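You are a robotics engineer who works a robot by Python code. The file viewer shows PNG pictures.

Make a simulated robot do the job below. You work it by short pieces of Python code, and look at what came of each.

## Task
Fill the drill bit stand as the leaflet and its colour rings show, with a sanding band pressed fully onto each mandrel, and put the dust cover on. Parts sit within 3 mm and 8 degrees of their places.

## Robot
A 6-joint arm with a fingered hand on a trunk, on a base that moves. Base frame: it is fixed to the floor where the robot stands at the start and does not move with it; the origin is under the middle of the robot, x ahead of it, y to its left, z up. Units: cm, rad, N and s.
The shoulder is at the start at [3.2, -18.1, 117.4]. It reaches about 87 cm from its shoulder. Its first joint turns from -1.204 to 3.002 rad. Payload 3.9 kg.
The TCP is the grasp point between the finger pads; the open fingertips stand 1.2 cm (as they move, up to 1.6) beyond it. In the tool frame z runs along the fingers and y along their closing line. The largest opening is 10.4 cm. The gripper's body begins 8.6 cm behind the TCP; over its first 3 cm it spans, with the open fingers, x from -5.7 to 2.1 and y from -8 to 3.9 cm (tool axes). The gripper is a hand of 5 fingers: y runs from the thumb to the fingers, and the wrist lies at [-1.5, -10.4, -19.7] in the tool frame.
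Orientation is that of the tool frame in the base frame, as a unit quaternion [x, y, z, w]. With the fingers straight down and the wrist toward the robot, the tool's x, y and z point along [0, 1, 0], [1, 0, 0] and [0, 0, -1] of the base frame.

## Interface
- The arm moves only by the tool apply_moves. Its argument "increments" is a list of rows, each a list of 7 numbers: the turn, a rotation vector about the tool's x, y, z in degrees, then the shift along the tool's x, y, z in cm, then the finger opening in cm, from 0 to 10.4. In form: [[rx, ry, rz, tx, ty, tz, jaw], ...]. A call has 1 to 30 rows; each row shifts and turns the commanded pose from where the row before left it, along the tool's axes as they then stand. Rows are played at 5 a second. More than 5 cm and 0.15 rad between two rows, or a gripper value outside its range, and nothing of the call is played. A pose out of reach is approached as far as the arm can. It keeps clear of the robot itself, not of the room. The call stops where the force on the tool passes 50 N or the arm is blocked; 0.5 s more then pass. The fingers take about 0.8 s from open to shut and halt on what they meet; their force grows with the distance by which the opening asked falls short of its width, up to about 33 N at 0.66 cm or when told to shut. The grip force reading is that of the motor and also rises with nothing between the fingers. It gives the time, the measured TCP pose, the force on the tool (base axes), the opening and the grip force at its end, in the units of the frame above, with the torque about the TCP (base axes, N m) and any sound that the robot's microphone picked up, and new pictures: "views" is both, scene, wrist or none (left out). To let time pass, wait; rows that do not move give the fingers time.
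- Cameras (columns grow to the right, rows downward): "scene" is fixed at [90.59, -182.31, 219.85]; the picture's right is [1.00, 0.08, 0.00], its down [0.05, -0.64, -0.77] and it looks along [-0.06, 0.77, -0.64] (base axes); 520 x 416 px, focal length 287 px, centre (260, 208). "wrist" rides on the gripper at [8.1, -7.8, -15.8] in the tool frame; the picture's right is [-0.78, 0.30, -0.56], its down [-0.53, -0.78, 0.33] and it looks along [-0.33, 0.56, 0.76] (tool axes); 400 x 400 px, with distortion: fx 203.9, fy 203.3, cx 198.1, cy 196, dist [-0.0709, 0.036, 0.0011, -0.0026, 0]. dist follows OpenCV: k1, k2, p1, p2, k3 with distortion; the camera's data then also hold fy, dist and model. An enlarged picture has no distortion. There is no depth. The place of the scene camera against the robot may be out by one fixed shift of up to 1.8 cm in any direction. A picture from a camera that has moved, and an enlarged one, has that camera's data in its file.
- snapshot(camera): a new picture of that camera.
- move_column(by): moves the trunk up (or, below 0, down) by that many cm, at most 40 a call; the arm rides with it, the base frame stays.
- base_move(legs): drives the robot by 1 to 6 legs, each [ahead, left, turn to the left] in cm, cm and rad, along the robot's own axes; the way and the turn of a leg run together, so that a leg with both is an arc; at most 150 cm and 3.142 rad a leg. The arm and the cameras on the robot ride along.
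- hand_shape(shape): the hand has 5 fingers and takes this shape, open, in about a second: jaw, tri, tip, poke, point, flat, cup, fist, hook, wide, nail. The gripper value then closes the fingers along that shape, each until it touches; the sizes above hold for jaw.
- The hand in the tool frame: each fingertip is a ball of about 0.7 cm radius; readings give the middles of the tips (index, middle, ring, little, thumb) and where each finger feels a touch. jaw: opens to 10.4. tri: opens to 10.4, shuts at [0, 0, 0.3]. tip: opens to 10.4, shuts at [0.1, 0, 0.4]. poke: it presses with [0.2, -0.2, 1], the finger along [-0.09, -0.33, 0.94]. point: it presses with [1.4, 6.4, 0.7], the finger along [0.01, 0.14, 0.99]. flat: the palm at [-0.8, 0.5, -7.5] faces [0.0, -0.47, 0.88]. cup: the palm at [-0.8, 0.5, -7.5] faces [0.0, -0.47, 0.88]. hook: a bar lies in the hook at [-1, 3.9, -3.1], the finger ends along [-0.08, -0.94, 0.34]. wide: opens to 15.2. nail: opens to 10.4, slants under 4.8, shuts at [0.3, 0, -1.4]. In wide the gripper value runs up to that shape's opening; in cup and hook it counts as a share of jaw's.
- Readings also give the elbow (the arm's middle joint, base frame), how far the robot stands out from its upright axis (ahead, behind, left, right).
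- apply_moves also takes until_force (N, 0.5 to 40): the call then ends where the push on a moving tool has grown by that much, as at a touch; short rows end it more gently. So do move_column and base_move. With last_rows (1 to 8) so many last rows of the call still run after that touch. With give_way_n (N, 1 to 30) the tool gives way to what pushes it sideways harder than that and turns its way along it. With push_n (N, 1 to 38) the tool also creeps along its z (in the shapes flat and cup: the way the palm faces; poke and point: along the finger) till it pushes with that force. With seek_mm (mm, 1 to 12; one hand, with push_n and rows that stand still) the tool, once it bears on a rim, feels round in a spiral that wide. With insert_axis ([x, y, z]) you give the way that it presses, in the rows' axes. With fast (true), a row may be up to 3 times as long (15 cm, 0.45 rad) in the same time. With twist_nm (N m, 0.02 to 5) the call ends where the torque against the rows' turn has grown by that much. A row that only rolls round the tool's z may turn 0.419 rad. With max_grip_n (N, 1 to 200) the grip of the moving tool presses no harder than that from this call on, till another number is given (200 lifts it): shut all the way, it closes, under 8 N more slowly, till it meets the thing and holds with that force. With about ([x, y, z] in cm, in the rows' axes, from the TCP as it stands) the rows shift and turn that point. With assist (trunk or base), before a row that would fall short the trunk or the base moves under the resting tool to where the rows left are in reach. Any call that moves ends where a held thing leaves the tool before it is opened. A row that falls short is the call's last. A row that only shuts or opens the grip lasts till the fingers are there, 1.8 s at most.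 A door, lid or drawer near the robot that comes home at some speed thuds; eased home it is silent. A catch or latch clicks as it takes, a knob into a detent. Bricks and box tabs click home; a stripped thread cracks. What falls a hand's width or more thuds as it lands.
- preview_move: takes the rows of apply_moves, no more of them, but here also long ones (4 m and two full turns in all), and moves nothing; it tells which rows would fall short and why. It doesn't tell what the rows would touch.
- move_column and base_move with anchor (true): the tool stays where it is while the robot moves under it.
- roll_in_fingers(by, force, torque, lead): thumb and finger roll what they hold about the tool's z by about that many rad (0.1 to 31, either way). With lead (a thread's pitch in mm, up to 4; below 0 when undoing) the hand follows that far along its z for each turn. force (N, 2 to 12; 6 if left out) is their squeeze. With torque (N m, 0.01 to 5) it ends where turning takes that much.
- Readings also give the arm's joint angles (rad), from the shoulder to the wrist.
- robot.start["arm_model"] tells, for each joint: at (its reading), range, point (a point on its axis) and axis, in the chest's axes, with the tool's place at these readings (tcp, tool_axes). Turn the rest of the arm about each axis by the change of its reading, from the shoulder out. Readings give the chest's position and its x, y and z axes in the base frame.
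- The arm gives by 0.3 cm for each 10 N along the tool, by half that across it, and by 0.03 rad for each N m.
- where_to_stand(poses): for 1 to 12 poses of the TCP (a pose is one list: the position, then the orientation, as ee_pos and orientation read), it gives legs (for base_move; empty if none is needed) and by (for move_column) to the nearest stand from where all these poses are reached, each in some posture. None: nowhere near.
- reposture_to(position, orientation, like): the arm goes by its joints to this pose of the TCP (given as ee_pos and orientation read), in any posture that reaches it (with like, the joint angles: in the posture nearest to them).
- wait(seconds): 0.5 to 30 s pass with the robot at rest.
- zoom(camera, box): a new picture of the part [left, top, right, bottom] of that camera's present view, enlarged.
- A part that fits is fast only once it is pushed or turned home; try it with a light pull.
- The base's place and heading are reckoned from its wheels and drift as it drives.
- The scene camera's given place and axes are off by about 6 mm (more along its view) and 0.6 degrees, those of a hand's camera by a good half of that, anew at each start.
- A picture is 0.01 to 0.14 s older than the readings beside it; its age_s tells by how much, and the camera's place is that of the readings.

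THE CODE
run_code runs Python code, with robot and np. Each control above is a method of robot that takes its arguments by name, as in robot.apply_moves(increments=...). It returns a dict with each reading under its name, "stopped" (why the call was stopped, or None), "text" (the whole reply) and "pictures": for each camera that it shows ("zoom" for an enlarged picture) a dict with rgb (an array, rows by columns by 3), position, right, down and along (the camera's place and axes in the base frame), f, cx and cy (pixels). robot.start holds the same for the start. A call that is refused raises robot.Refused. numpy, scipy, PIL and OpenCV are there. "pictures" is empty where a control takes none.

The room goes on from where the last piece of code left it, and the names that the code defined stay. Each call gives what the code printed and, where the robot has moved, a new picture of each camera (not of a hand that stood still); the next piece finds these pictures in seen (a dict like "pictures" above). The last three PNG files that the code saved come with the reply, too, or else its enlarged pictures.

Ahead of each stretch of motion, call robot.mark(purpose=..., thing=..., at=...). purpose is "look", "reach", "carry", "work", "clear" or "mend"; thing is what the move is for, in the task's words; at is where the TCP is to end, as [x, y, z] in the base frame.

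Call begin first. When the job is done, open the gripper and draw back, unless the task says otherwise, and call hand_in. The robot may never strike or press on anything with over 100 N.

Request:
begin()

```text
The code runs in /workdir/runs/start0.
clock: 0.0
ee_pos: [46.87, -34.54, 106.44]
orientation: [0.707, 0.707, 0.0, -0.001]
ft_force: [-0.2, 0.9, 0.8]
ft_torque: [-0.02, -0.02, -0.02]
opening: 10.36
finger_force: 0.1
shape: jaw
fingertips: [[0.63, 5.8, 0.35], [-1.09, 5.86, 0.41], [-2.75, 5.84, 0.02], [-4.3, 5.7, -1.89], [-0.01, -5.93, 0.16]]
joint angles: [0.73, 0.759, 0.0, 2.208, 0.866, -2.019, 0.468]
elbow: [20.29, -41.06, 100.03]
trunk travel left (down, up): [-28.1, 17.7]
robot x, y, heading: [0.05, 0.17, 0.0]
stands out: [54.5, 31.0, 29.2, 49.1]
chest position: [-0.79, -0.39, 117.56]
chest axes: [[0.9964, 0.0003, -0.0843], [0.0, 1.0, 0.0033], [0.0843, -0.0033, 0.9964]]
at 0 s; pictures: scene, wrist
```

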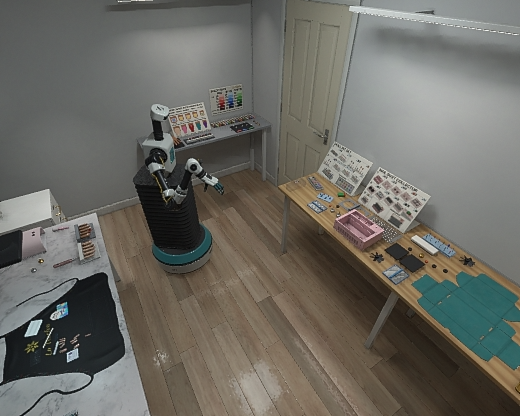

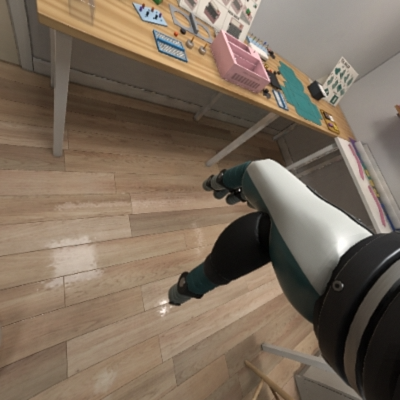

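```python
from PIL import Image
print(robot.start.keys())
print(robot.start['arm_model'])
p=robot.start['pictures']['scene']; print({k:v for k,v in p.items() if k!='rgb'})
def z(cam,box,name):
    r=robot.zoom(camera=cam,box=box); p=r['pictures']['zoom']; Image.fromarray(p['rgb']).save(name); return p
a=z('scene',[160,70,280,165],'a.png')
b=z('scene',[280,135,400,240],'b.png')
c=z('scene',[0,200,130,380],'c.png')
print(a['rgb'].shape)
```

```text
dict_keys(['stopped', 'text', 'clock', 'ee_pos', 'orientation', 'ft_force', 'ft_torque', 'opening', 'finger_force', 'shape', 'fingertips', 'joint angles', 'elbow', 'trunk travel left (down, up)', 'robot x, y, heading', 'stands out', 'chest position', 'chest axes', 'pictures', 'arm_model'])
{'at': [0.7299, 0.75852, 0.0, 2.20749, 0.86568, -2.019, 0.4681], 'range': [[-1.15192, 2.96706], [-0.40143, 2.56563], [0.0, 0.0], [0.03491, 2.51327], [-2.86234, 2.86234], [-2.00713, 2.00713], [-3.00197, 3.00197]], 'point': [[3.83, -10.77, 0.13], [3.83, -17.74, 0.16], [8.64, -24.59, -5.19], [22.09, -40.57, -15.65], [27.59, -38.23, -7.45], [36.06, -35.24, 12.1], [39.73, -35.27, 8.0]], 'axis': [[-0.0003, -1.0, 0.0033], [-0.7443, -0.002, -0.6678], [0.0, 0.0, 0.0], [-0.4596, -0.724, 0.5144], [0.3104, 0.4117, 0.8568], [0.3358, -0.8907, 0.3063], [0.667, -0.0048, -0.7451]], 'slides': [False, False, False, False, False, False, False], 'tcp': [48.13, -33.86, -6.68], 'tool_axes': [[0.0004, 1.0, -0.0061], [0.9964, 0.0001, 0.0843], [0.0843, -0.0061, -0.9964]]}
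{'position': array([  90.59, -182.31,  219.85]), 'right': array([0.9969, 0.0786, 0.    ]), 'down': array([ 0.0502, -0.6371, -0.7692]), 'along': array([-0.0604,  0.7668, -0.6391]), 'f': 286.7, 'cx': 260.0, 'cy': 208.0, 'age_s': 0.05}
(416, 520, 3)
at 0 s; pictures: a.png, b.png, c.png
```

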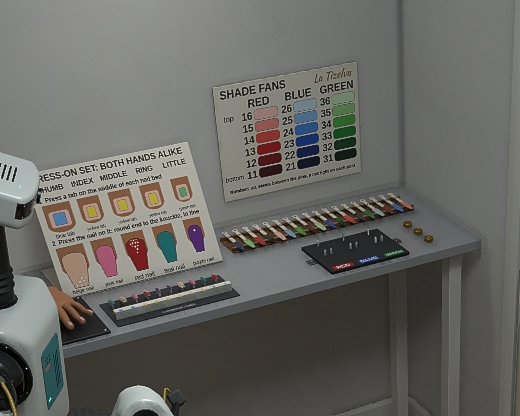

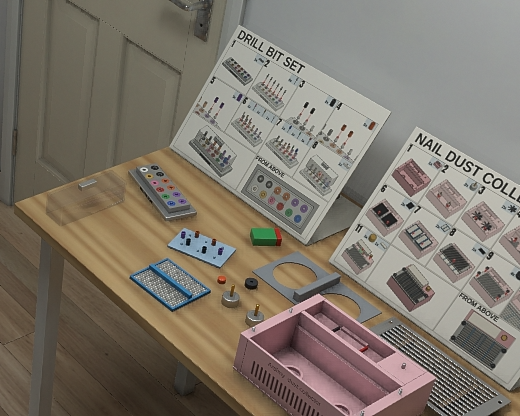

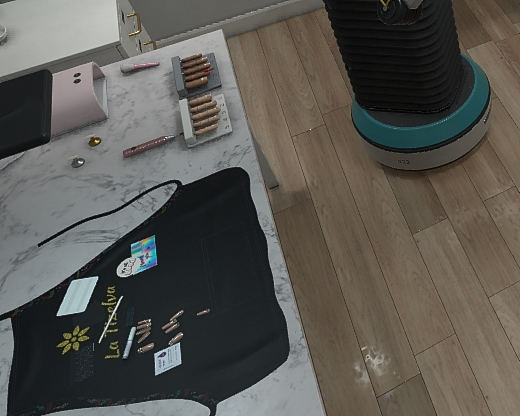

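```python
a=z('scene',[316,138,374,198],'a.png')
b=z('scene',[285,168,350,220],'b.png')
c=z('wrist',[110,0,230,80],'c.png')
```

```text
at 0 s; pictures: a.png, b.png, c.png
```

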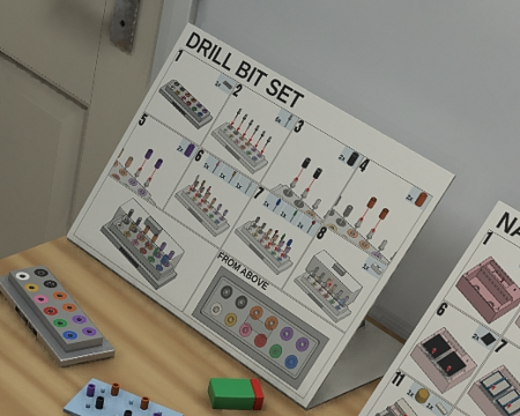

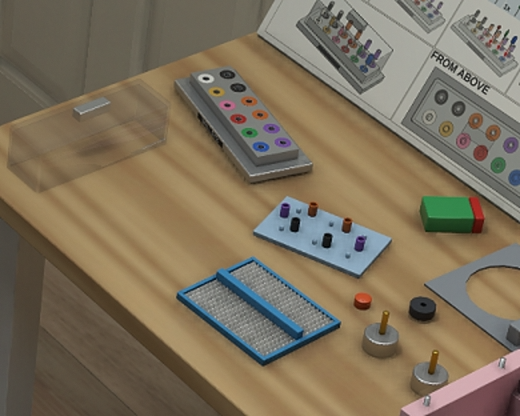

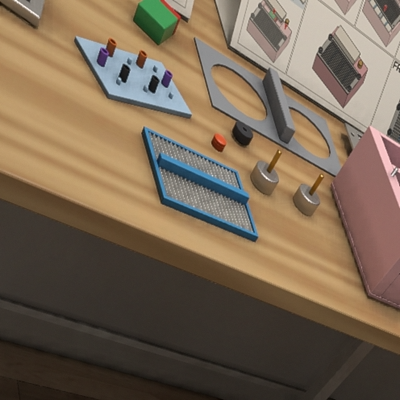

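```python
a=z('scene',[370,215,470,295],'a.png')
b=z('scene',[322,140,352,168],'b.png')
c=z('scene',[344,152,374,182],'c.png')
```

```text
at 0 s; pictures: a.png, b.png, c.png
```

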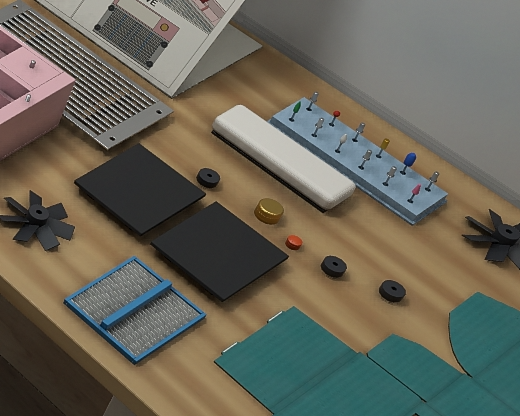

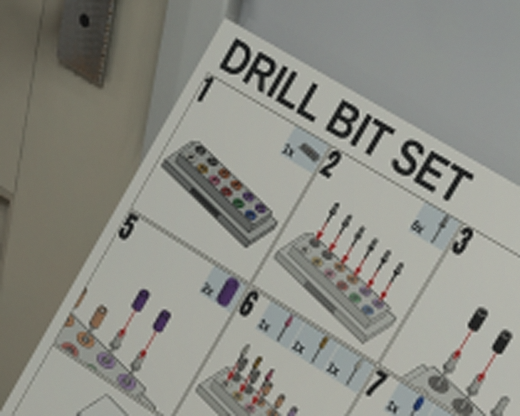

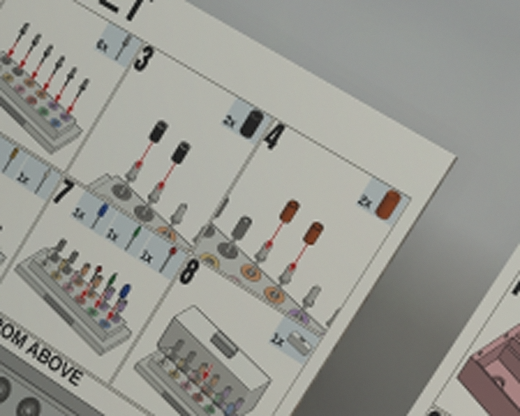

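```python
import cv2
from scipy.spatial.transform import Rotation as Rot
def ray(p,u,v):
    if 'dist' in p and p.get('dist') is not None:
        K=np.array([[p['f'],0,p['cx']],[0,p.get('fy',p['f']),p['cy']],[0,0,1]])
        x,y=cv2.undistortPoints(np.array([[[u,v]]],float),K,np.array(p['dist'],float))[0,0]
    else:
        x=(u-p['cx'])/p['f']; y=(v-p['cy'])/p.get('fy',p['f'])
    d=np.array(p['right'])*x+np.array(p['down'])*y+np.array(p['along'])
    return np.array(p['position'],float), d/np.linalg.norm(d)
def onz(p,u,v,zz):
    o,d=ray(p,u,v); return o+d*(zz-o[2])/d[2]
def tri(rays):
    A=np.zeros((3,3));b=np.zeros(3)
    for o,d in rays:
        M=np.eye(3)-np.outer(d,d);A+=M;b+=M@o
    x=np.linalg.solve(A,b)
    return x,[round(float(np.linalg.norm(np.cross(x-o,d))),3) for o,d in rays]
def proj(p,X):
    v=np.array(X,float)-np.array(p['position']); x=v@np.array(p['right'])/(v@np.array(p['along'])); y=v@np.array(p['down'])/(v@np.array(p['along']))
    if 'dist' in p and p.get('dist') is not None:
        k1,k2,p1,p2,k3=p['dist']; r2=x*x+y*y; s=1+k1*r2+k2*r2*r2+k3*r2**3
        x,y=x*s+2*p1*x*y+p2*(r2+2*x*x), y*s+p1*(r2+2*y*y)+2*p2*x*y
    return np.array([p['cx']+p['f']*x,p['cy']+p.get('fy',p['f'])*y])
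np.set_printoptions(precision=2,suppress=True,linewidth=150)
sH=a
sS=z('scene',[285,168,350,220],'b.png')
wS=z('wrist',[110,0,230,80],'c.png')
print({k:v for k,v in wS.items() if k!='rgb'})
for n,s,w in [('orange cap',(363,300),(219,142)),('filter corner',(264,362),(257,239)),('filter c2',(178,296),(164,204)),('filter c3',(253,259),(143,129)),('card',(361,276),(191,116))]:
    print(n,tri([ray(sS,*s),ray(wS,*w)]))
```

```text
{'position': array([ 39.18, -26.5 , 122.38]), 'right': array([ 0.3 , -0.78,  0.56]), 'down': array([-0.78, -0.54, -0.33]), 'along': array([ 0.55, -0.33, -0.76]), 'f': 655.6, 'cx': 291.6, 'cy': 683.5, 'age_s': 0.02}
orange cap (array([130.26, -10.51,  80.66]), [1.59, 1.59])
filter corner (array([120.06, -20.36,  80.74]), [1.572, 1.572])
filter c2 (array([112.63, -11.29,  80.58]), [1.69, 1.69])
filter c3 (array([120.32,  -4.86,  80.61]), [1.557, 1.557])
card (array([130.58,  -6.49,  80.36]), [1.608, 1.608])
at 0 s; pictures: b.png, c.png
```

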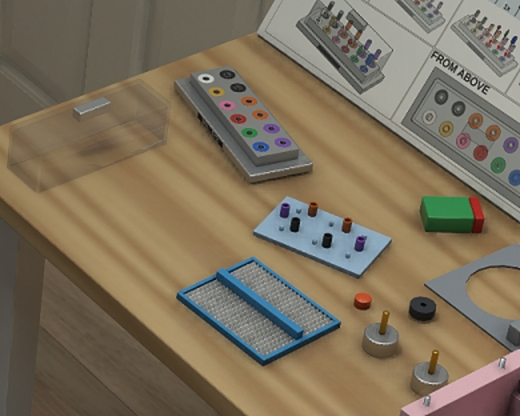

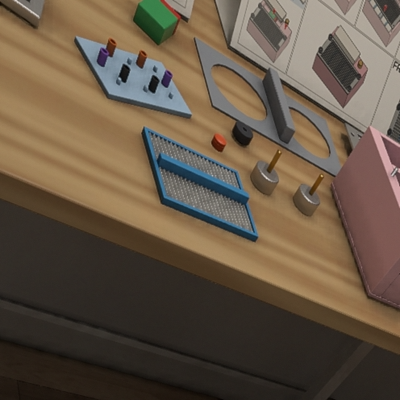

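```python
S0=robot.start['pictures']['scene']; W0=robot.start['pictures']['wrist']
print({k:v for k,v in W0.items() if k!='rgb'})
for n,uv in [('corner L',(279,186)),('front edge',(400,291)),('front edge2',(500,385)),('back',(313,173)),('leg1',(281,253)),('leg2',(367,347))]:
    print(n,onz(S0,*uv,80 if 'leg' not in n else 0))
for n,uv,zz in [('stand white',(205,78),83),('stand blue',(261,146),83),('stand blk',(227,74),83),('stand purple',(284,142),83),('cover',(92,108),87),('card',(322,235),80.5),('cover c1',(8,165),80),('cover c2',(40,192),80),('cover c3',(170,143),80)]:
    print(n,onz(sS,*uv,zz))
sH=z('scene',[420,228,460,260],'a.png')
print(onz(S0,440,246,82))
b=z('wrist',[240,20,340,120],'b.png')
c=z('scene',[305,172,333,196],'c.png')
```

```text
{'position': array([ 39.18, -26.5 , 122.38]), 'right': array([ 0.3 , -0.78,  0.56]), 'down': array([-0.78, -0.54, -0.33]), 'along': array([ 0.55, -0.33, -0.76]), 'f': 203.9, 'cx': 198.1, 'cy': 196.0, 'fy': 203.3, 'dist': array([-0.07,  0.04,  0.  , -0.  ,  0.  ]), 'model': 'radial', 'age_s': 0.02}
corner L [91.03 15.6  80.  ]
front edge [162.14 -81.58  80.  ]
front edge2 [ 191.66 -127.16   80.  ]
back [120.8   38.06  80.  ]
leg1 [96.52 12.29  0.  ]
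leg2 [163.58 -76.46   0.  ]
stand white [117.66  25.66  83.  ]
stand blue [122.68  13.5   83.  ]
stand blk [120.05  26.62  83.  ]
stand purple [125.1  14.4  83. ]
cover [105.06  13.15  87.  ]
card [128.17   2.16  80.5 ]
cover c1 [96.93 12.3  80.  ]
cover c2 [100.24   7.84  80.  ]
cover c3 [113.88  17.59  80.  ]
[197.02 -46.2   82.  ]
at 0 s; pictures: a.png, b.png, c.png
```

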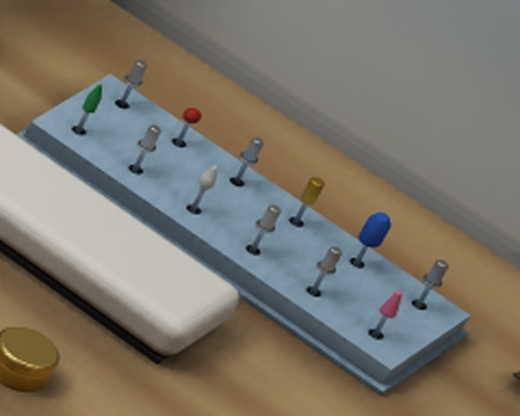

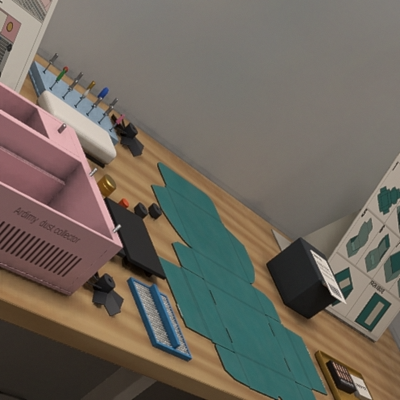

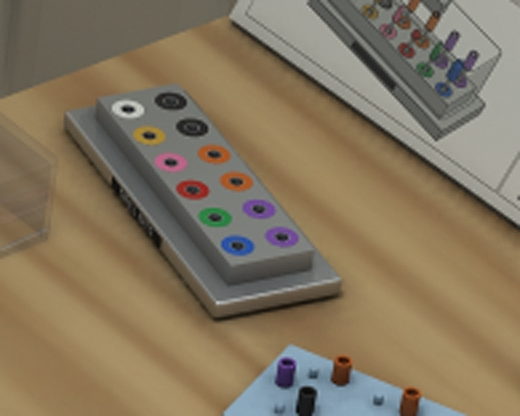

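```python
a=z('scene',[110,95,260,285],'a.png')
TH=0.614
def Rz(t): return Rot.from_rotvec([0,0,t])
Rdown=Rot.from_matrix(np.array([[0,1,0],[1,0,0],[0,0,-1]],float).T)
def pose(p,yaw): return list(map(float,p))+list((Rz(yaw)*Rdown).as_quat())
for nm,ps in [('stand',[pose([121.4,20,86],TH)]),('holder',[pose([197,-46.2,85],TH)]),('both',[pose([121.4,20,86],TH+1.0),pose([197,-46.2,85],TH-0.5)])]:
    r=robot.where_to_stand(poses=ps); print(nm,r['text'])
```

```text
stand legs: [[60.0, 30.0, 0.0]]
by: 0.0
holder legs: [[120.0, -60.0, 0.0], [0.0, 0.0, 1.047]]
by: -10.0
both legs: None
by: None
at 0 s; pictures: scene, wrist, a.png
```

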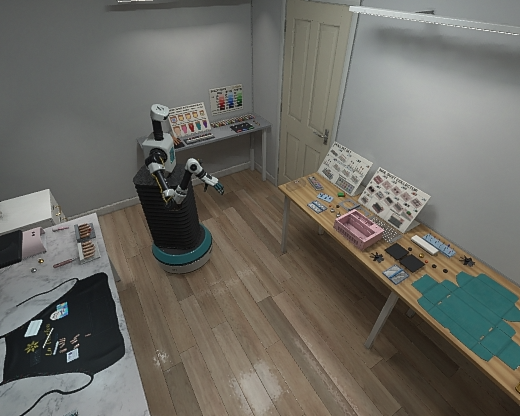

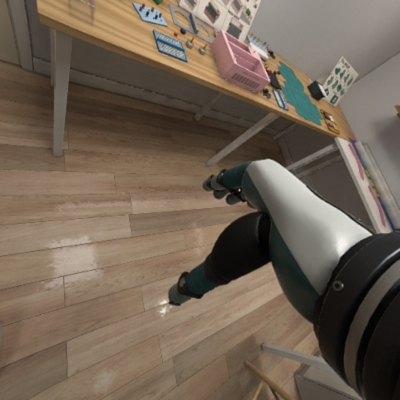

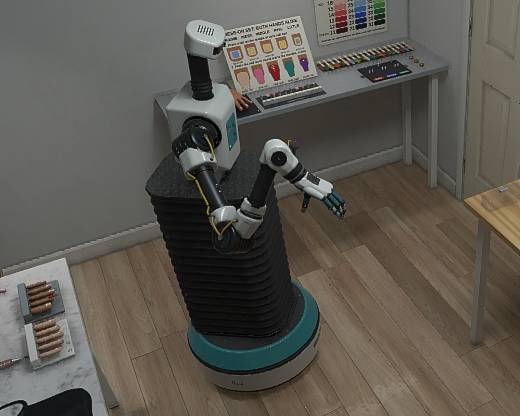

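```python
for uv,zz in [((146,187),100),((146,187),95),((187,335),28),((289,331),28),((303,300),28),((270,337),28),((200,335),28),((250,160),95),((250,160),100),((320,322),22),((189,350),22),((258,368),22)]:
    print(uv,zz,onz(a,*uv,zz))
AM=robot.start['arm_model']
Q0=np.array(AM['at']); PT=np.array(AM['point']); AX=np.array(AM['axis']); RNG=np.array(AM['range'])
TCP0=np.array(AM['tcp']); TA0=np.array(AM['tool_axes']).T
def fk(q,full=False):
    R=np.eye(3); t=np.zeros(3); pts=[]
    for i in range(7):
        pts.append(R@PT[i]+t)
        if i==2: continue
        Ri=Rot.from_rotvec(AX[i]/np.linalg.norm(AX[i])*(q[i]-Q0[i])).as_matrix()
        t=t+R@(PT[i]-Ri@PT[i]); R=R@Ri
    if full: return R@TCP0+t,R@TA0,np.array(pts)
    return R@TCP0+t,R@TA0
print(fk(Q0,True))
print([np.linalg.norm(PT[i+1]-PT[i]) for i in range(6)], np.linalg.norm(PT[3]-PT[1]),np.linalg.norm(PT[5]-PT[3]))
print(TA0.T@(PT[5]-TCP0), TA0.T@AX[6])
```

```text
(146, 187) 100 [-16.95 -14.06 100.  ]
(146, 187) 95 [-21.44  -7.04  95.  ]
(187, 335) 28 [-19.96 -15.71  28.  ]
(289, 331) 28 [ 21.14 -10.26  28.  ]
(303, 300) 28 [22.78  8.09 28.  ]
(270, 337) 28 [ 14.22 -14.12  28.  ]
(200, 335) 28 [-14.65 -15.3   28.  ]
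(250, 160) 95 [ 9.85 13.34 95.  ]
(250, 160) 100 [ 13.08   5.51 100.  ]
(320, 322) 22 [31.03  1.33 22.  ]
(189, 350) 22 [-19.54 -18.51  22.  ]
(258, 368) 22 [ 11.46 -25.52  22.  ]
(array([ 48.13, -33.86,  -6.68]), array([[ 0.  ,  1.  ,  0.08],
       [ 1.  ,  0.  , -0.01],
       [-0.01,  0.08, -1.  ]]), array([[  3.83, -10.77,   0.13],
       [  3.83, -17.74,   0.16],
       [  8.64, -24.59,  -5.19],
       [ 22.09, -40.57, -15.65],
       [ 27.59, -38.23,  -7.45],
       [ 36.06, -35.24,  12.1 ],
       [ 39.73, -35.27,   8.  ]]))
[np.float64(6.970064562111315), np.float64(9.933836117029514), np.float64(23.35967679570931), np.float64(10.147196657205379), np.float64(21.514727513961223), np.float64(5.502708424039925)] 33.235411837376105 31.521933633582822
[ -1.5  -10.44 -19.72] [0.  0.6 0.8]
at 0 s; pictures: none, as the robot has not moved
```

```python
from scipy.optimize import least_squares
NU=np.array([np.cos(TH),np.sin(TH),0]); NV=np.array([-np.sin(TH),np.cos(TH),0])
def uv(X): return np.array([X@NU,X@NV,X[2]])
def xy(U): return NU*U[0]+NV*U[1]+np.array([0,0,U[2] if len(U)>2 else 0])
for n,px,zz in [('leaf1 BL',(317.5,173),80),('leaf1 BR',(351,195.5),80),('leaf2 BL',(356.5,200),80),('leaf2 BR',(403.5,233),80),('leaf2 TR',(431,197),105),('leaf2 TR',(431,197),110),('leaf2 TL',(376.5,167),105),('leaf2 TL',(376.5,167),110),('leaf2 foot',(420,224),80),('pink a',(334,228),80),('pink b',(364,249),80),('pink c top',(383,231),88),('pink d top',(353.5,209),88),('pink top b',(365,241.5),88),('pink top b',(365,241.5),90)]:
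    print(n,uv(onz(S0,*px,zz)))
for n,px in [('green',(79,129)),('pink',(376,333)),('m0',(122,103)),('m5',(420,305))]:
    print(n,uv(onz(sH,*px,82)))
CP=np.array(robot.start['chest position']); CA=np.array(robot.start['chest axes']).T
def ik(pb,Rb,q0=None,cp=None,ca=None):
    cp=CP if cp is None else cp; ca=CA if ca is None else ca
    pc=ca.T@(pb-cp); Rc=ca.T@Rb
    idx=[0,1,3,4,5,6]
    def f(x):
        q=np.zeros(7); q[idx]=x; p,R=fk(q)
        return np.r_[p-pc,30*Rot.from_matrix(R@Rc.T).as_rotvec()]
    x0=np.clip((Q0 if q0 is None else q0)[idx],RNG[idx,0]+1e-3,RNG[idx,1]-1e-3)
    s=least_squares(f,x0,bounds=(RNG[idx,0],RNG[idx,1]))
    q=np.zeros(7); q[idx]=s.x
    return q,np.linalg.norm(s.fun),(ca@fk(q,True)[2].T).T+cp
for psi in [0.4,0.7,0.9,1.1]:
  for dv in [-10,5,20]:
    for hy in [0,0.5]:
      out=[]
      for zt in [85,97]:
        d=Rz(-psi).apply([136-52,-dv,0]); pb=d+[0,0,zt]
        q,e,pts=ik(pb,(Rz(hy-psi)*Rdown).as_matrix())
        out.append(f"{q} e{e:.1f} el{Rz(psi).apply(pts[3])+[52,dv,0]}")
      print(psi,dv,hy,*out)
```

```text
leaf1 BL [124.13 -40.54  80.  ]
leaf1 BR [125.96 -80.28  80.  ]
leaf2 BL [125.47 -86.82  80.  ]
leaf2 BR [ 126.35 -130.25   80.  ]
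leaf2 TR [ 141.95 -129.91  105.  ]
leaf2 TR [ 134.42 -133.02  110.  ]
leaf2 TL [140.17 -85.54 105.  ]
leaf2 TL [132.72 -90.57 110.  ]
leaf2 foot [ 144.17 -130.22   80.  ]
pink a [  88.45 -101.98   80.  ]
pink b [  91.81 -126.92   80.  ]
pink c top [ 107.34 -126.21   88.  ]
pink d top [107.02 -99.87  88.  ]
pink top b [  90.07 -126.96   88.  ]
pink top b [  88.23 -128.08   90.  ]
green [ 133.16 -142.06   82.  ]
pink [ 133.26 -158.14   82.  ]
m0 [ 136.75 -142.01   82.  ]
m5 [ 136.82 -158.15   82.  ]
0.4 -10 0 [ 1.36 -0.05  0.    0.11 -0.4  -0.76  0.64] e4.7 el[ 91.21 -11.4  110.73] [ 1.54 -0.05  0.    0.13 -0.33 -0.95  0.55] e3.6 el[ 91.77 -11.06 116.67]
0.4 -10 0.5 [ 1.36  0.02  0.    0.2   0.09 -0.77 -0.15] e4.8 el[ 92.07 -13.34 110.77] [ 1.54  0.02  0.    0.2   0.08 -0.96 -0.13] e3.7 el[ 92.7  -13.17 116.69]
0.4 5 0 [ 1.35  0.16  0.    0.16 -0.16 -0.79  0.34] e1.4 el[ 93.47  -2.88 110.52] [ 1.55  0.16  0.    0.16 -0.15 -1.    0.28] e0.4 el[ 94.16  -2.75 116.86]
0.4 5 0.5 [ 1.35  0.24  0.    0.25  0.31 -0.88 -0.42] e2.4 el[ 93.99  -5.4  110.6 ] [ 1.54  0.24  0.    0.24  0.25 -1.07 -0.38] e1.4 el[ 94.67  -5.31 116.79]
0.4 20 0 [ 1.33  0.39  0.    0.22  0.1  -0.82  0.03] e1.0 el[ 94.33   4.58 110.28] [ 1.5   0.4   0.    0.27  0.05 -1.05  0.01] e0.0 el[ 95.05   4.5  115.74]
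0.4 20 0.5 [ 1.32  0.47  0.    0.29  0.52 -0.97 -0.66] e2.9 el[ 94.26   1.97 110.39] [ 1.53  0.48  0.    0.28  0.41 -1.15 -0.6 ] e1.9 el[ 94.99   2.01 116.59]
0.7 -10 0 [ 1.34  0.27  0.    0.14 -0.26 -0.84  0.58] e0.3 el[ 95.61  -8.52 110.38] [ 1.37  0.28  0.    0.49 -0.2  -1.21  0.47] e0.0 el[ 95.95  -8.79 111.38]
0.7 -10 0.5 [ 1.33  0.35  0.    0.23  0.22 -0.86 -0.18] e0.5 el[ 96.6  -10.97 110.39] [ 1.4   0.37  0.    0.5   0.18 -1.19 -0.14] e0.0 el[ 97.07 -11.23 112.35]
0.7 5 0 [ 0.94  0.54  0.    0.83  0.13 -1.14  0.37] e0.0 el[ 94.82  -4.88 100.91] [ 1.09  0.57  0.    0.95  0.12 -1.4   0.31] e0.0 el[ 96.8   -4.38 105.11]
0.7 5 0.5 [ 1.    0.62  0.    0.73  0.54 -1.11 -0.28] e0.0 el[ 96.2   -6.75 103.47] [ 1.15  0.66  0.    0.87  0.48 -1.38 -0.23] e0.0 el[ 97.67  -6.7  107.26]
0.7 20 0 [ 0.77  0.82  0.    0.86  0.47 -1.08  0.22] e0.0 el[ 94.38   0.24 101.93] [ 0.95  0.88  0.    0.99  0.45 -1.36  0.2 ] e0.0 el[ 96.17   0.04 105.96]
0.7 20 0.5 [ 1.1   0.85  0.    0.44  0.77 -1.07 -0.64] e0.0 el[ 97.43   2.09 108.36] [ 1.15  0.91  0.    0.72  0.71 -1.36 -0.47] e0.0 el[ 97.54   0.45 110.16]
0.9 -10 0 [ 0.96  0.53  0.    0.77 -0.   -1.15  0.57] e0.0 el[ 96.05 -10.66 101.37] [ 1.11  0.56  0.    0.9  -0.01 -1.41  0.49] e0.0 el[ 97.81  -9.86 105.52]
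0.9 -10 0.5 [ 0.95  0.63  0.    0.8   0.42 -1.1  -0.03] e0.0 el[ 97.18 -13.54 102.19] [ 1.1   0.67  0.    0.93  0.38 -1.37 -0.02] e0.0 el[ 98.84 -13.   106.21]
0.9 5 0 [ 0.56  0.88  0.    1.1   0.43 -1.18  0.58] e0.0 el[ 95.8  -10.09 100.06] [ 0.74  0.96  0.    1.21  0.46 -1.44  0.52] e0.0 el[ 98.05  -9.84 104.24]
0.9 5 0.5 [ 0.57  0.98  0.    1.03  0.86 -1.08 -0.05] e0.0 el[ 96.64 -12.05 102.41] [ 0.74  1.07  0.    1.14  0.86 -1.33 -0.01] e0.0 el[ 98.35 -12.38 106.52]
0.9 20 0 [ 0.03  1.3   0.    1.11  0.99 -0.84  0.61] e0.0 el[ 94.63  -6.74 108.31] [ 0.1   1.51  0.    1.14  1.19 -1.02  0.56] e1.1 el[ 95.85  -7.06 115.43]
0.9 20 0.5 [ 0.34  1.24  0.    0.83  1.37 -0.94 -0.37] e0.0 el[ 96.15  -3.97 107.84] [ 0.15  1.54  0.    0.99  1.64 -0.98 -0.22] e0.0 el[ 95.9   -7.07 116.58]
1.1 -10 0 [ 0.59  0.86  0.    1.05  0.31 -1.23  0.76] e0.0 el[ 97.9  -15.28 100.02] [ 0.77  0.94  0.    1.16  0.33 -1.49  0.67] e0.0 el[100.04 -14.51 104.18]
1.1 -10 0.5 [ 0.51  0.99  0.    1.07  0.75 -1.06  0.21] e0.0 el[ 98.85 -18.95 102.05] [ 0.67  1.09  0.    1.18  0.77 -1.32  0.22] e0.0 el[100.69 -19.05 106.33]
1.1 5 0 [-0.36  1.5   0.    1.23  1.03 -0.74  1.11] e1.3 el[ 99.7  -14.02 113.81] [ 0.12  1.49  0.    1.17  1.05 -1.15  0.8 ] e3.2 el[100.34 -12.73 114.86]
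1.1 5 0.5 [-0.53  1.65  0.    1.06  1.96 -0.45  0.02] e1.1 el[100.73 -11.97 117.74] [ 0.08  1.57  0.    1.    1.58 -0.98  0.02] e3.1 el[100.39 -12.86 117.38]
1.1 20 0 [-1.13  1.77  0.    0.61  2.86 -0.47 -0.15] e3.1 el[101.73   6.25 116.85] [ 0.32  1.5   0.    0.6   1.28 -1.1   0.13] e5.1 el[100.52   2.57 115.81]
1.1 20 0.5 [-0.76  1.63  0.    0.55  2.86 -0.71 -0.86] e0.5 el[100.51   2.47 116.3 ] [-0.74  1.75  0.    0.24  2.86 -1.07 -0.81] e2.1 el[101.45   5.39 119.19]
at 0 s; pictures: none, as the robot has not moved
```

```python
w1=z('wrist',[0,0,170,170],'a.png')
w2=z('wrist',[180,60,340,220],'b.png')
s1=z('scene',[265,170,375,260],'c.png')
```

```text
at 0 s; pictures: a.png, b.png, c.png
```

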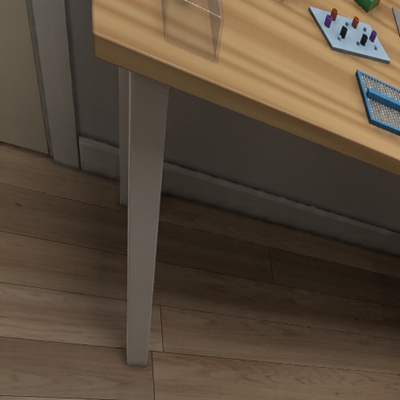

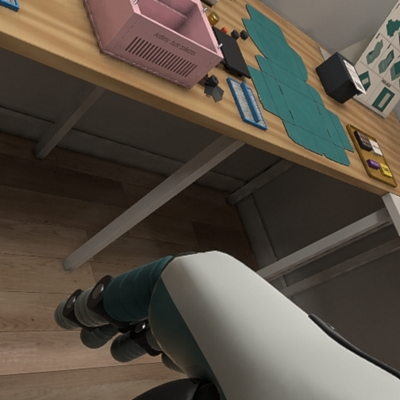

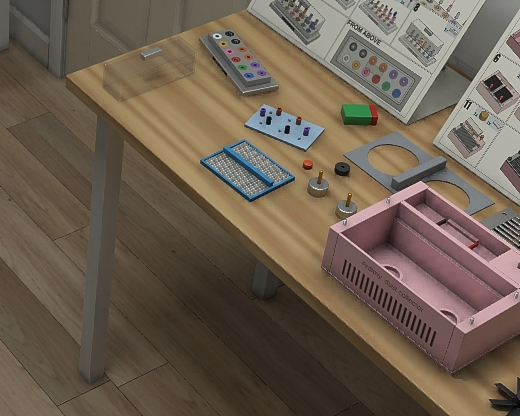

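```python
print('leg1 foot near corner wrist',uv(onz(w1,127,364,0)),uv(onz(w1,148,366,0)),' scene',uv(onz(s1,78,373,0)),uv(onz(s1,90,383,0)))
print('leg2 wrist',uv(onz(w2,64,264,0)),uv(onz(w2,70,271,0)))
x,e=tri([ray(w1,94,34),ray(s1,66,77)]); print('corner',uv(x),e)
for zz in [78,79,80,81]:
    print(zz,'w',uv(onz(w1,94,34,zz)),uv(onz(w1,400,157,zz)),uv(onz(w2,0,32,zz)),uv(onz(w2,380,188,zz)),'s',uv(onz(s1,66,77,zz)),uv(onz(s1,440,416,zz)))
    print('   holder green w',uv(onz(b,54,83,zz+2)))
```

```text
leg1 foot near corner wrist [ 83.94 -45.19   0.  ] [ 83.91 -49.42  -0.  ]  scene [ 87.35 -42.82  -0.  ] [ 87.99 -46.57   0.  ]
leg2 wrist [  88.   -155.71   -0.  ] [  85.36 -157.79    0.  ]
corner [ 80.5  -41.74  79.86] [1.5, 1.5]
78 w [ 80.68 -42.17  78.  ] [ 82.   -79.67  78.  ] [ 81.09 -82.88  78.  ] [  83.47 -228.73   78.  ] s [ 83.77 -37.78  78.  ] [  83.79 -130.92   78.  ]
   holder green w [ 133.49 -145.19   80.  ]
79 w [ 79.24 -42.21  79.  ] [ 80.53 -78.87  79.  ] [ 79.64 -82.01  79.  ] [  81.97 -224.57   79.  ] s [ 82.96 -38.93  79.  ] [  82.99 -131.42   79.  ]
   holder green w [ 130.74 -142.81   81.  ]
80 w [ 77.8  -42.26  80.  ] [ 79.06 -78.07  80.  ] [ 78.19 -81.14  80.  ] [  80.47 -220.42   80.  ] s [ 82.15 -40.08  80.  ] [  82.18 -131.92   80.  ]
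   holder green w [ 127.98 -140.43   82.  ]
81 w [ 76.36 -42.31  81.  ] [ 77.58 -77.27  81.  ] [ 76.74 -80.27  81.  ] [  78.96 -216.26   81.  ] s [ 81.34 -41.23  81.  ] [  81.37 -132.41   81.  ]
   holder green w [ 125.23 -138.04   83.  ]
at 0 s; pictures: none, as the robot has not moved
```

```python
for px in [(96,213),(150,415),(120,300)]:
    print(px,[onz(S0,*px,zz) for zz in (72,80,90)])
print(onz(S0,119,281,0))
goal=xy([50,-150,0]); H=TH+0.85
def arc_leg(d,dth):
    # body-frame twist that ends at displacement d (start frame) and turn dth
    if abs(dth)<1e-6: return [d[0],d[1],0.0]
    V=np.array([[np.sin(dth),-(1-np.cos(dth))],[1-np.cos(dth),np.sin(dth)]])/dth
    w=np.linalg.solve(V,d[:2]); return [w[0],w[1],dth]
L=np.array(arc_leg(goal,H)); print(goal,L)
for s in np.linspace(0.1,1,10):
    t=L[2]*s; V=np.array([[np.sin(t),-(1-np.cos(t))],[1-np.cos(t),np.sin(t)]])/t
    c=np.r_[V@(L[:2]*s),0]; print(round(s,1),c[:2],uv(c)[:2],'elbow',(c+Rz(t).apply([20,-45,100]))[:2],'hand uv',uv(c+Rz(t).apply([50,-34,106])))
```

```text
(96, 213) [array([-52.11, -21.27,  72.  ]), array([-44.39, -29.98,  80.  ]), array([-34.74, -40.88,  90.  ])]
(150, 415) [array([  40.26, -148.07,   72.  ]), array([  42.98, -149.92,   80.  ]), array([  46.38, -152.24,   90.  ])]
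(120, 300) [array([  1.96, -94.87,  72.  ]), array([  6.75, -99.6 ,  80.  ]), array([  12.75, -105.51,   90.  ])]
[-51.04 -33.3    0.  ]
[127.29 -93.8    0.  ] [  35.04 -169.59    1.46]
0.1 [  4.73 -16.64] [ -5.72 -16.33] elbow [ 31.08 -58.24] hand uv [ 23.59 -69.22 106.  ]
0.2 [ 11.84 -32.42] [ -9.   -33.32] elbow [ 43.98 -69.73] hand uv [ 27.71 -81.36 106.  ]
0.3 [ 21.17 -46.98] [ -9.77 -50.6 ] elbow [ 58.41 -79.21] hand uv [ 33.56 -92.78 106.  ]
0.4 [ 32.53 -60.04] [ -8.   -67.81] elbow [ 74.07 -86.48] hand uv [  41.01 -103.22  106.  ]
0.5 [ 45.67 -71.29] [ -3.75 -84.58] elbow [ 90.62 -91.4 ] hand uv [  49.91 -112.46  106.  ]
0.6 [ 60.31 -80.51] [   2.91 -100.55] elbow [107.72 -93.84] hand uv [  60.06 -120.3   106.  ]
0.7 [ 76.14 -87.49] [  11.83 -115.38] elbow [124.98 -93.77] hand uv [  71.24 -126.58  106.  ]
0.8 [ 92.82 -92.09] [  22.81 -128.75] elbow [142.06 -91.17] hand uv [  83.23 -131.16  106.  ]
0.9 [109.99 -94.21] [  35.63 -140.37] elbow [158.57 -86.12] hand uv [  95.75 -133.95  106.  ]
1.0 [127.29 -93.8 ] [  50. -150.] elbow [174.16 -78.71] hand uv [ 108.54 -134.88  106.  ]
at 0 s; pictures: none, as the robot has not moved
```

```python
robot.mark(purpose='reach',thing='first mandrel in the bit holder',at=list(map(float,xy([108,-135,106]))))
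r=robot.hand_shape(shape='tip'); print(r['text'])
r=robot.base_move(legs=[[float(x) for x in L*0.2]]); print(r['text'])
```

```text
clock: 0.9
ee_pos: [46.88, -34.56, 106.46]
orientation: [0.707, 0.707, 0.0, -0.002]
ft_force: [0.5, -0.1, 0.5]
ft_torque: [0.02, 0.02, 0.0]
opening: 10.31
finger_force: 0.0
shape: tip
fingertips: [[0.08, 5.81, 0.29], [-0.96, -0.24, -4.28], [-2.54, -0.77, -5.01], [-3.58, -0.88, -5.38], [-0.01, -5.93, 0.16]]
joint angles: [0.731, 0.759, 0.0, 2.206, 0.867, -2.019, 0.468]
elbow: [20.29, -41.06, 100.03]
trunk travel left (down, up): [-28.1, 17.7]
robot x, y, heading: [0.05, 0.17, 0.0]
stands out: [53.6, 31.0, 29.2, 49.1]
chest position: [-0.79, -0.39, 117.56]
chest axes: [[0.9964, 0.0003, -0.0843], [0.0, 1.0, 0.0033], [0.0843, -0.0033, 0.9964]]
clock: 3.8
ee_pos: [66.39, -52.0, 106.42]
orientation: [0.598, 0.802, -0.002, -0.002]
ft_force: [-1.0, 0.3, -0.3]
ft_torque: [0.01, -0.03, 0.03]
opening: 10.37
finger_force: 0.1
shape: tip
fingertips: [[-0.06, 5.84, 0.25], [-0.91, -0.33, -4.76], [-2.48, -0.7, -5.47], [-3.58, -0.83, -6.23], [-0.04, -5.97, 0.12]]
joint angles: [0.731, 0.761, 0.0, 2.204, 0.869, -2.019, 0.468]
elbow: [42.61, -65.44, 99.84]
trunk travel left (down, up): [-28.1, 17.7]
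robot x, y, heading: [11.59, -32.41, 0.291]
stands out: [53.7, 31.2, 28.4, 49.2]
chest position: [11.12, -32.87, 117.43]
chest axes: [[0.9545, 0.2859, -0.0844], [-0.2866, 0.9581, 0.0039], [0.082, 0.0205, 0.9964]]
at 4 s; pictures: scene, wrist
```

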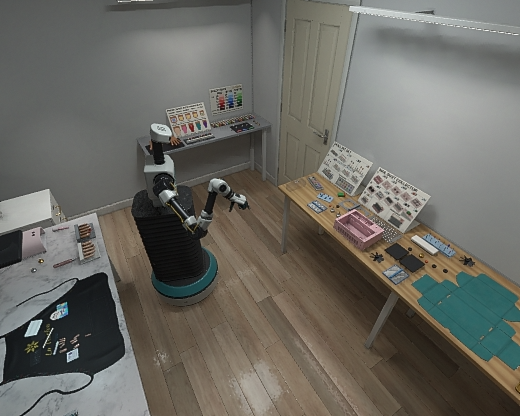

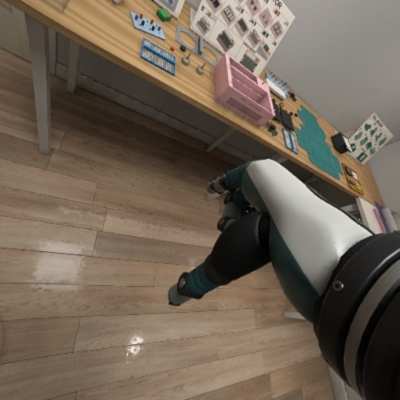

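```python
w3=z('wrist',[110,0,230,100],'a.png')
w4=z('wrist',[230,55,330,155],'b.png')
```

```text
at 4 s; pictures: a.png, b.png
```

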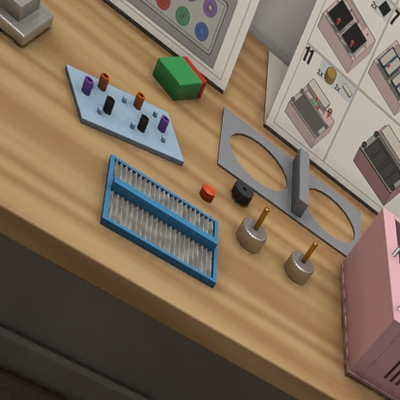

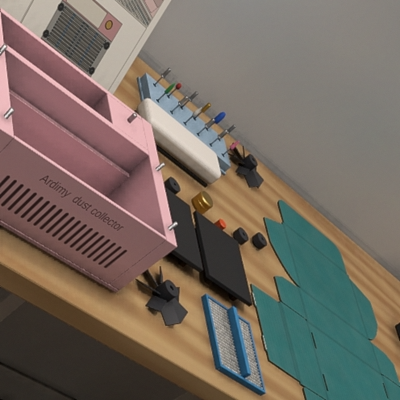

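```python
for n,p1,p2 in [('orange',(219,142),(207,191)),('filter c',(257,239),(214,284)),('filter c2',(164,204),(101,222)),('filter c3',(143,129),(112,156)),('card',(191,116),(183,163))]:
    x,e=tri([ray(wS,*p1),ray(w3,*p2)]); print(n,uv(x),e)
for n,p1,p2 in [('blue',(104,94),(219,118)),('pinkcorner',(122,246),(176,246)),('gold',(107,183),(203,200))]:
    x,e=tri([ray(b,*p1),ray(w4,*p2)]); print(n,uv(x),e)
for zz in (78,79,80): print(uv(onz(w3,0,209,zz)),uv(onz(w3,330,400,zz)),uv(onz(w4,0,259,zz)),uv(onz(w4,230,400,zz)))
```

```text
orange [101.21 -84.9   78.61] [0.053, 0.053]
filter c [ 87.01 -87.17  78.61] [0.03, 0.03]
filter c2 [ 85.59 -75.03  78.7 ] [0.052, 0.052]
filter c3 [ 96.72 -74.52  78.33] [0.051, 0.051]
card [103.92 -81.79  78.21] [0.026, 0.026]
blue [ 139.56 -160.47   80.75] [0.049, 0.049]
pinkcorner [  89.29 -132.58   86.1 ] [0.003, 0.003]
gold [ 120.89 -156.41   77.66] [0.05, 0.05]
[ 80.58 -66.98  78.  ] [  81.01 -103.11   78.  ] [  82.29 -113.02   78.  ] [  81.64 -152.84   78.  ]
[ 79.21 -67.07  79.  ] [  79.63 -102.38   79.  ] [  80.88 -112.06   79.  ] [  80.24 -151.     79.  ]
[ 77.84 -67.15  80.  ] [  78.25 -101.65   80.  ] [  79.47 -111.11   80.  ] [  78.85 -149.15   80.  ]
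at 4 s; pictures: none, as the robot has not moved
```

```python
ST={}
def upd(r):
    ST.update({k:v for k,v in r.items() if k!='pictures'}); return r
upd(r)
def leg_to(goal_xy,heading):
    x,y,h=ST['robot x, y, heading']
    d=Rz(-h).apply([goal_xy[0]-x,goal_xy[1]-y,0])
    return [float(v) for v in arc_leg(d,heading-h)]
lg=leg_to(xy([51,-151,0]),H); print(lg)
r=upd(robot.base_move(legs=[lg])); print(r['text'])
```

```text
[29.069208778290513, -137.1749625558146, 1.173]
clock: 11.5
ee_pos: [168.62, -47.02, 106.51]
orientation: [0.042, 0.999, 0.0, -0.001]
ft_force: [0.0, 0.6, 0.8]
ft_torque: [0.01, -0.02, 0.02]
opening: 10.37
finger_force: 0.2
shape: tip
fingertips: [[-0.06, 5.84, 0.25], [-0.91, -0.33, -4.76], [-2.48, -0.7, -5.47], [-3.58, -0.83, -6.23], [-0.04, -5.97, 0.12]]
joint angles: [0.731, 0.761, 0.0, 2.208, 0.869, -2.019, 0.469]
elbow: [172.68, -74.34, 99.95]
trunk travel left (down, up): [-28.1, 17.7]
robot x, y, heading: [129.91, -90.8, 1.493]
stands out: [53.6, 32.0, 28.6, 49.1]
chest position: [130.57, -91.53, 117.59]
chest axes: [[0.0812, 0.9931, -0.0842], [-0.9967, 0.0817, 0.0029], [0.0098, 0.0836, 0.9964]]
cut short: leg 1
at 12 s; pictures: scene, wrist
```

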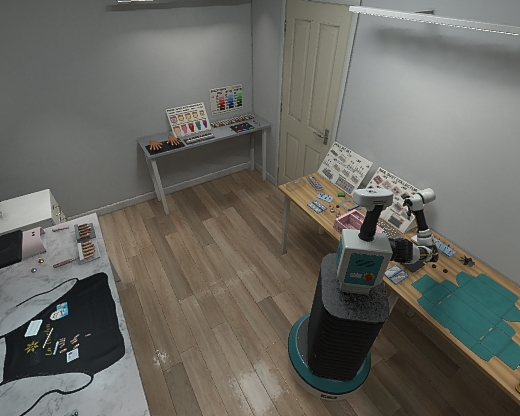

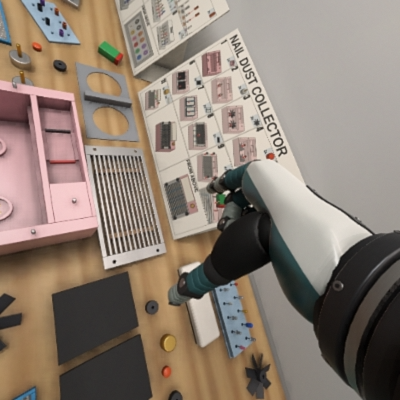

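```python
print(r['stopped'], uv(np.array([129.91,-90.8,0])))
a=z('scene',[290,215,450,400],'a.png')
hA=z('wrist',[195,280,275,360],'b.png')
c=z('wrist',[100,0,220,90],'c.png')
```

```text
None [  53.87 -149.06    0.  ]
at 12 s; pictures: a.png, b.png, c.png
```

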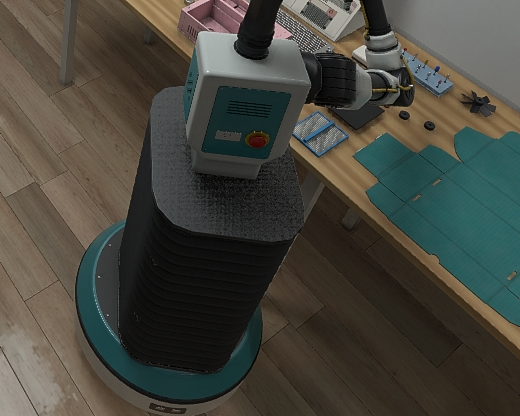

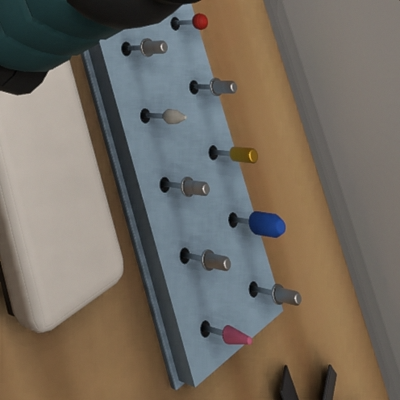

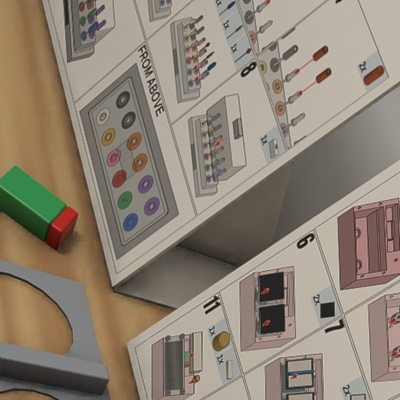

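```python
near=[None,(127,49),(146,116),(165,185),(185,256),(206,329)]
far=[None,(176,24),(194,87),(213,153),(233,220),(254,289)]
for zz in (79.5,80.5):
    print(zz); print(np.array([uv(onz(hA,*p,zz)) for p in near[1:]])); print(np.array([uv(onz(hA,*p,zz)) for p in far[1:]]))
print(uv(onz(a,305,222,97)),uv(onz(a,288,148,97)),uv(onz(a,352,190,78)),uv(onz(a,470,305,78)),uv(onz(a,170,90,97)),uv(onz(a,155,200,97)))
print(robot.start.keys(), r.keys())
```

```text
79.5
[[ 132.58 -149.32   79.5 ]
 [ 132.59 -152.65   79.5 ]
 [ 132.55 -155.98   79.5 ]
 [ 132.55 -159.31   79.5 ]
 [ 132.57 -162.65   79.5 ]]
[[ 136.31 -149.34   79.5 ]
 [ 136.27 -152.62   79.5 ]
 [ 136.24 -155.97   79.5 ]
 [ 136.26 -159.3    79.5 ]
 [ 136.31 -162.64   79.5 ]]
80.5
[[ 131.81 -149.02   80.5 ]
 [ 131.82 -152.28   80.5 ]
 [ 131.79 -155.52   80.5 ]
 [ 131.78 -158.78   80.5 ]
 [ 131.8  -162.04   80.5 ]]
[[ 135.46 -149.04   80.5 ]
 [ 135.42 -152.25   80.5 ]
 [ 135.39 -155.52   80.5 ]
 [ 135.41 -158.76   80.5 ]
 [ 135.45 -162.03   80.5 ]]
[  57.19 -170.95   97.  ] [  68.7  -156.47   97.  ] [  87.88 -166.34   78.  ] [  85.7  -197.61   78.  ] [  57.14 -129.49   97.  ] [  33.87 -151.22   97.  ]
dict_keys(['stopped', 'text', 'clock', 'ee_pos', 'orientation', 'ft_force', 'ft_torque', 'opening', 'finger_force', 'shape', 'fingertips', 'joint angles', 'elbow', 'trunk travel left (down, up)', 'robot x, y, heading', 'stands out', 'chest position', 'chest axes', 'pictures', 'arm_model']) dict_keys(['stopped', 'text', 'clock', 'ee_pos', 'orientation', 'ft_force', 'ft_torque', 'opening', 'finger_force', 'shape', 'fingertips', 'joint angles', 'elbow', 'trunk travel left (down, up)', 'robot x, y, heading', 'stands out', 'chest position', 'chest axes', 'cut short', 'pictures'])
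at 12 s; pictures: none, as the robot has not moved
```

```python
from scipy.interpolate import PchipInterpolator, CubicSpline
from scipy.spatial.transform import Slerp
def cur(): return np.array(ST['ee_pos'],float), Rot.from_quat(ST['orientation'])
def Ryaw(yaw): return Rz(TH+yaw)*Rdown
def bez(P,t):
    P=[np.array(p,float) for p in P]
    while len(P)>1: P=[(1-t)*P[i]+t*P[i+1] for i in range(len(P)-1)]
    return P[0]
def path_rows(ctrl,R1=None,jaw=None,vmax=4.0,wmax=0.12,nmin=3,jaw0=None,jaw_span=(0,0.8),rot_span=(0,1),start=None):
    # Bezier path from the present pose through control points ctrl (last = goal), eased; returns rows
    p0,R0=cur() if start is None else start
    R1=R0 if R1 is None else R1
    j0=JAW[0] if jaw0 is None else jaw0; jaw=j0 if jaw is None else jaw
    P=[p0]+[np.array(c,float) for c in ctrl]
    ts=np.linspace(0,1,201); C=np.array([bez(P,t) for t in ts]); S=np.r_[0,np.cumsum(np.linalg.norm(np.diff(C,axis=0),axis=1))]
    dR=(R0.inv()*R1).as_rotvec(); ang=np.linalg.norm(dR)
    n=int(max(nmin,np.ceil(1.35*S[-1]/vmax),np.ceil(1.35*ang/wmax/(rot_span[1]-rot_span[0]))))
    rows=[];pp,RR=p0,R0
    for i in range(1,n+1):
        t=i/n; e=0.35*t+0.65*(3*t*t-2*t**3)
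        p=np.array([np.interp(e*S[-1],S,C[:,k]) for k in range(3)]) if S[-1]>1e-6 else p0
        er=np.clip((e-rot_span[0])/(rot_span[1]-rot_span[0]),0,1)
        R=R0*Rot.from_rotvec(dR*er)
        j=j0+(jaw-j0)*np.clip((t-jaw_span[0])/(jaw_span[1]-jaw_span[0]),0,1)
        rows.append([float(x) for x in np.r_[np.degrees((RR.inv()*R).as_rotvec()),RR.inv().apply(p-pp),j]])
        pp,RR=p,R
    return rows
JAW=[10.4]
def play(rows,**kw):
    r=upd(robot.apply_moves(increments=rows,**kw)); JAW[0]=rows[-1][6]
    return r
def show(r=None):
    p,R=cur(); e=(Rz(TH).inv()*R*Rdown.inv()).as_rotvec()
    print('t',ST['clock'],'uv',uv(p),'rot',np.round(e,3),'F',ST['ft_force'],'open',ST['opening'],'grip',ST['finger_force'],'stopped',ST['stopped'],'tips',ST['fingertips'][0],ST['fingertips'][4])
    if r is not None:
        known=['stopped','text','clock','ee_pos','orientation','ft_force','ft_torque','opening','finger_force','shape','fingertips','joint angles','elbow','trunk travel left (down, up)','robot x, y, heading','stands out','chest position','chest axes','pictures']
        ex={k:v for k,v in r.items() if k not in known}
        if ex: print(ex)
rows=path_rows([xy([128,-149,95])],Ryaw(0.6),jaw=4.0)
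print(len(rows)); print(robot.preview_move(increments=rows)['text'])
cp=np.array(ST['chest position']); ca=np.array(ST['chest axes']).T
for U,yw in [([128,-149,95],0.6),([132.4,-149,83],0.25),([136,-146,83],0.25),([136,-162.5,83],0.25),([125,-150,95],0.25)]:
    q,e,pts=ik(xy(U),Ryaw(yw).as_matrix(),cp=cp,ca=ca); print(U,q,round(e,2),uv(pts[3]))
```

```text
9
would fall short: row 5, 6, 8 (row 5: the arm can't take that pose from this posture; short by 2.5 cm and 0.035 rad; the last pose is in reach with the trunk moved by 5.0 cm; with assist the robot looks for a place from which the rows are in reach)
fingertips at the last pose, as now bent (base frame): [[192.3, -42.6, 95.0], [191.1, -48.6, 99.9], [192.4, -49.5, 100.7], [193.4, -50.0, 101.4], [188.2, -53.6, 95.0]]
[128, -149, 95] [ 0.02  1.5   0.    1.73  1.17 -0.94  0.54] 0.19 [  97.2  -177.46  114.71]
[132.4, -149, 83] [ 0.39  0.85  0.    1.39  0.51 -1.18  0.52] 0.0 [  95.16 -167.14   97.39]
[136, -146, 83] [ 0.66  0.71  0.    1.11  0.38 -1.16  0.35] 0.0 [  96.93 -159.82   97.87]
[136, -162.5, 83] [ 0.15  1.17  0.    1.22  0.93 -0.89  0.39] 0.0 [  95.91 -174.97  104.57]
[125, -150, 95] [ 0.02  1.43  0.    1.88  0.88 -1.21  1.03] 1.47 [  96.95 -177.4   112.58]
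at 12 s; pictures: scene, wrist
```

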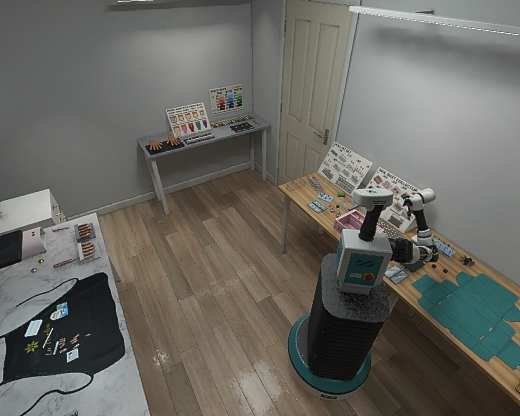

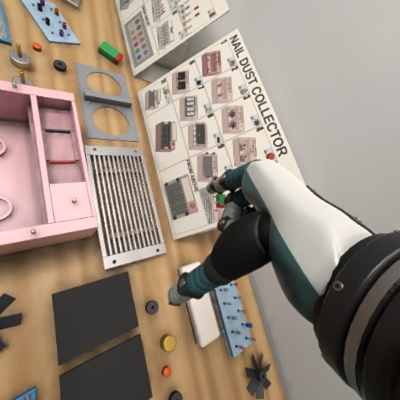

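```python
print(uv(onz(seen['wrist'],174,238,78)))
rows=path_rows([xy([131,-144.5,91.5])],Ryaw(0.65),jaw=4.0)
pv=robot.preview_move(increments=rows)['text']; print(pv)
if 'fall short' not in pv.split('\n')[0] or 'no row' in pv:
    robot.mark(purpose='reach',thing='first mandrel',at=list(map(float,xy([136,-146,83]))))
    r=play(rows); show(r); print(r['text'])
```

```text
[ 124.25 -133.87   78.  ]
every row is in reach
fingertips at the last pose, as now bent (base frame): [[191.9, -37.1, 91.5], [190.9, -43.1, 96.4], [192.3, -44.0, 97.2], [193.4, -44.4, 97.9], [188.4, -48.3, 91.5]]
t 14.8 uv [ 130.97 -144.51   91.6 ] rot [-0.    0.    0.65] F [-0.6, -1.6, -0.2] open 3.89 grip 0.1 stopped None tips [-0.06, 2.74, 0.39] [0.06, -2.75, 0.37]
{"joints allow a turn about the tool's z of": [2.094, -1.047]}
clock: 14.8
ee_pos: [190.31, -42.66, 91.6]
orientation: [0.152, 0.988, -0.002, 0.001]
ft_force: [-0.6, -1.6, -0.2]
ft_torque: [0.01, -0.03, 0.02]
opening: 3.89
finger_force: 0.1
shape: tip
fingertips: [[-0.06, 2.74, 0.39], [-0.89, -0.42, -4.73], [-2.48, -0.7, -5.47], [-3.58, -0.83, -6.23], [0.06, -2.75, 0.37]]
joint angles: [0.541, 0.918, 0.0, 1.503, 0.785, -1.353, 0.152]
elbow: [175.37, -80.06, 100.59]
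joints allow a turn about the tool's z of: [2.094, -1.047]
trunk travel left (down, up): [-28.1, 17.7]
robot x, y, heading: [129.89, -90.8, 1.493]
stands out: [58.1, 32.0, 28.6, 62.4]
chest position: [130.66, -91.52, 117.62]
chest axes: [[0.0812, 0.9931, -0.0843], [-0.9966, 0.0818, 0.004], [0.0109, 0.0837, 0.9964]]
at 15 s; pictures: scene, wrist
```

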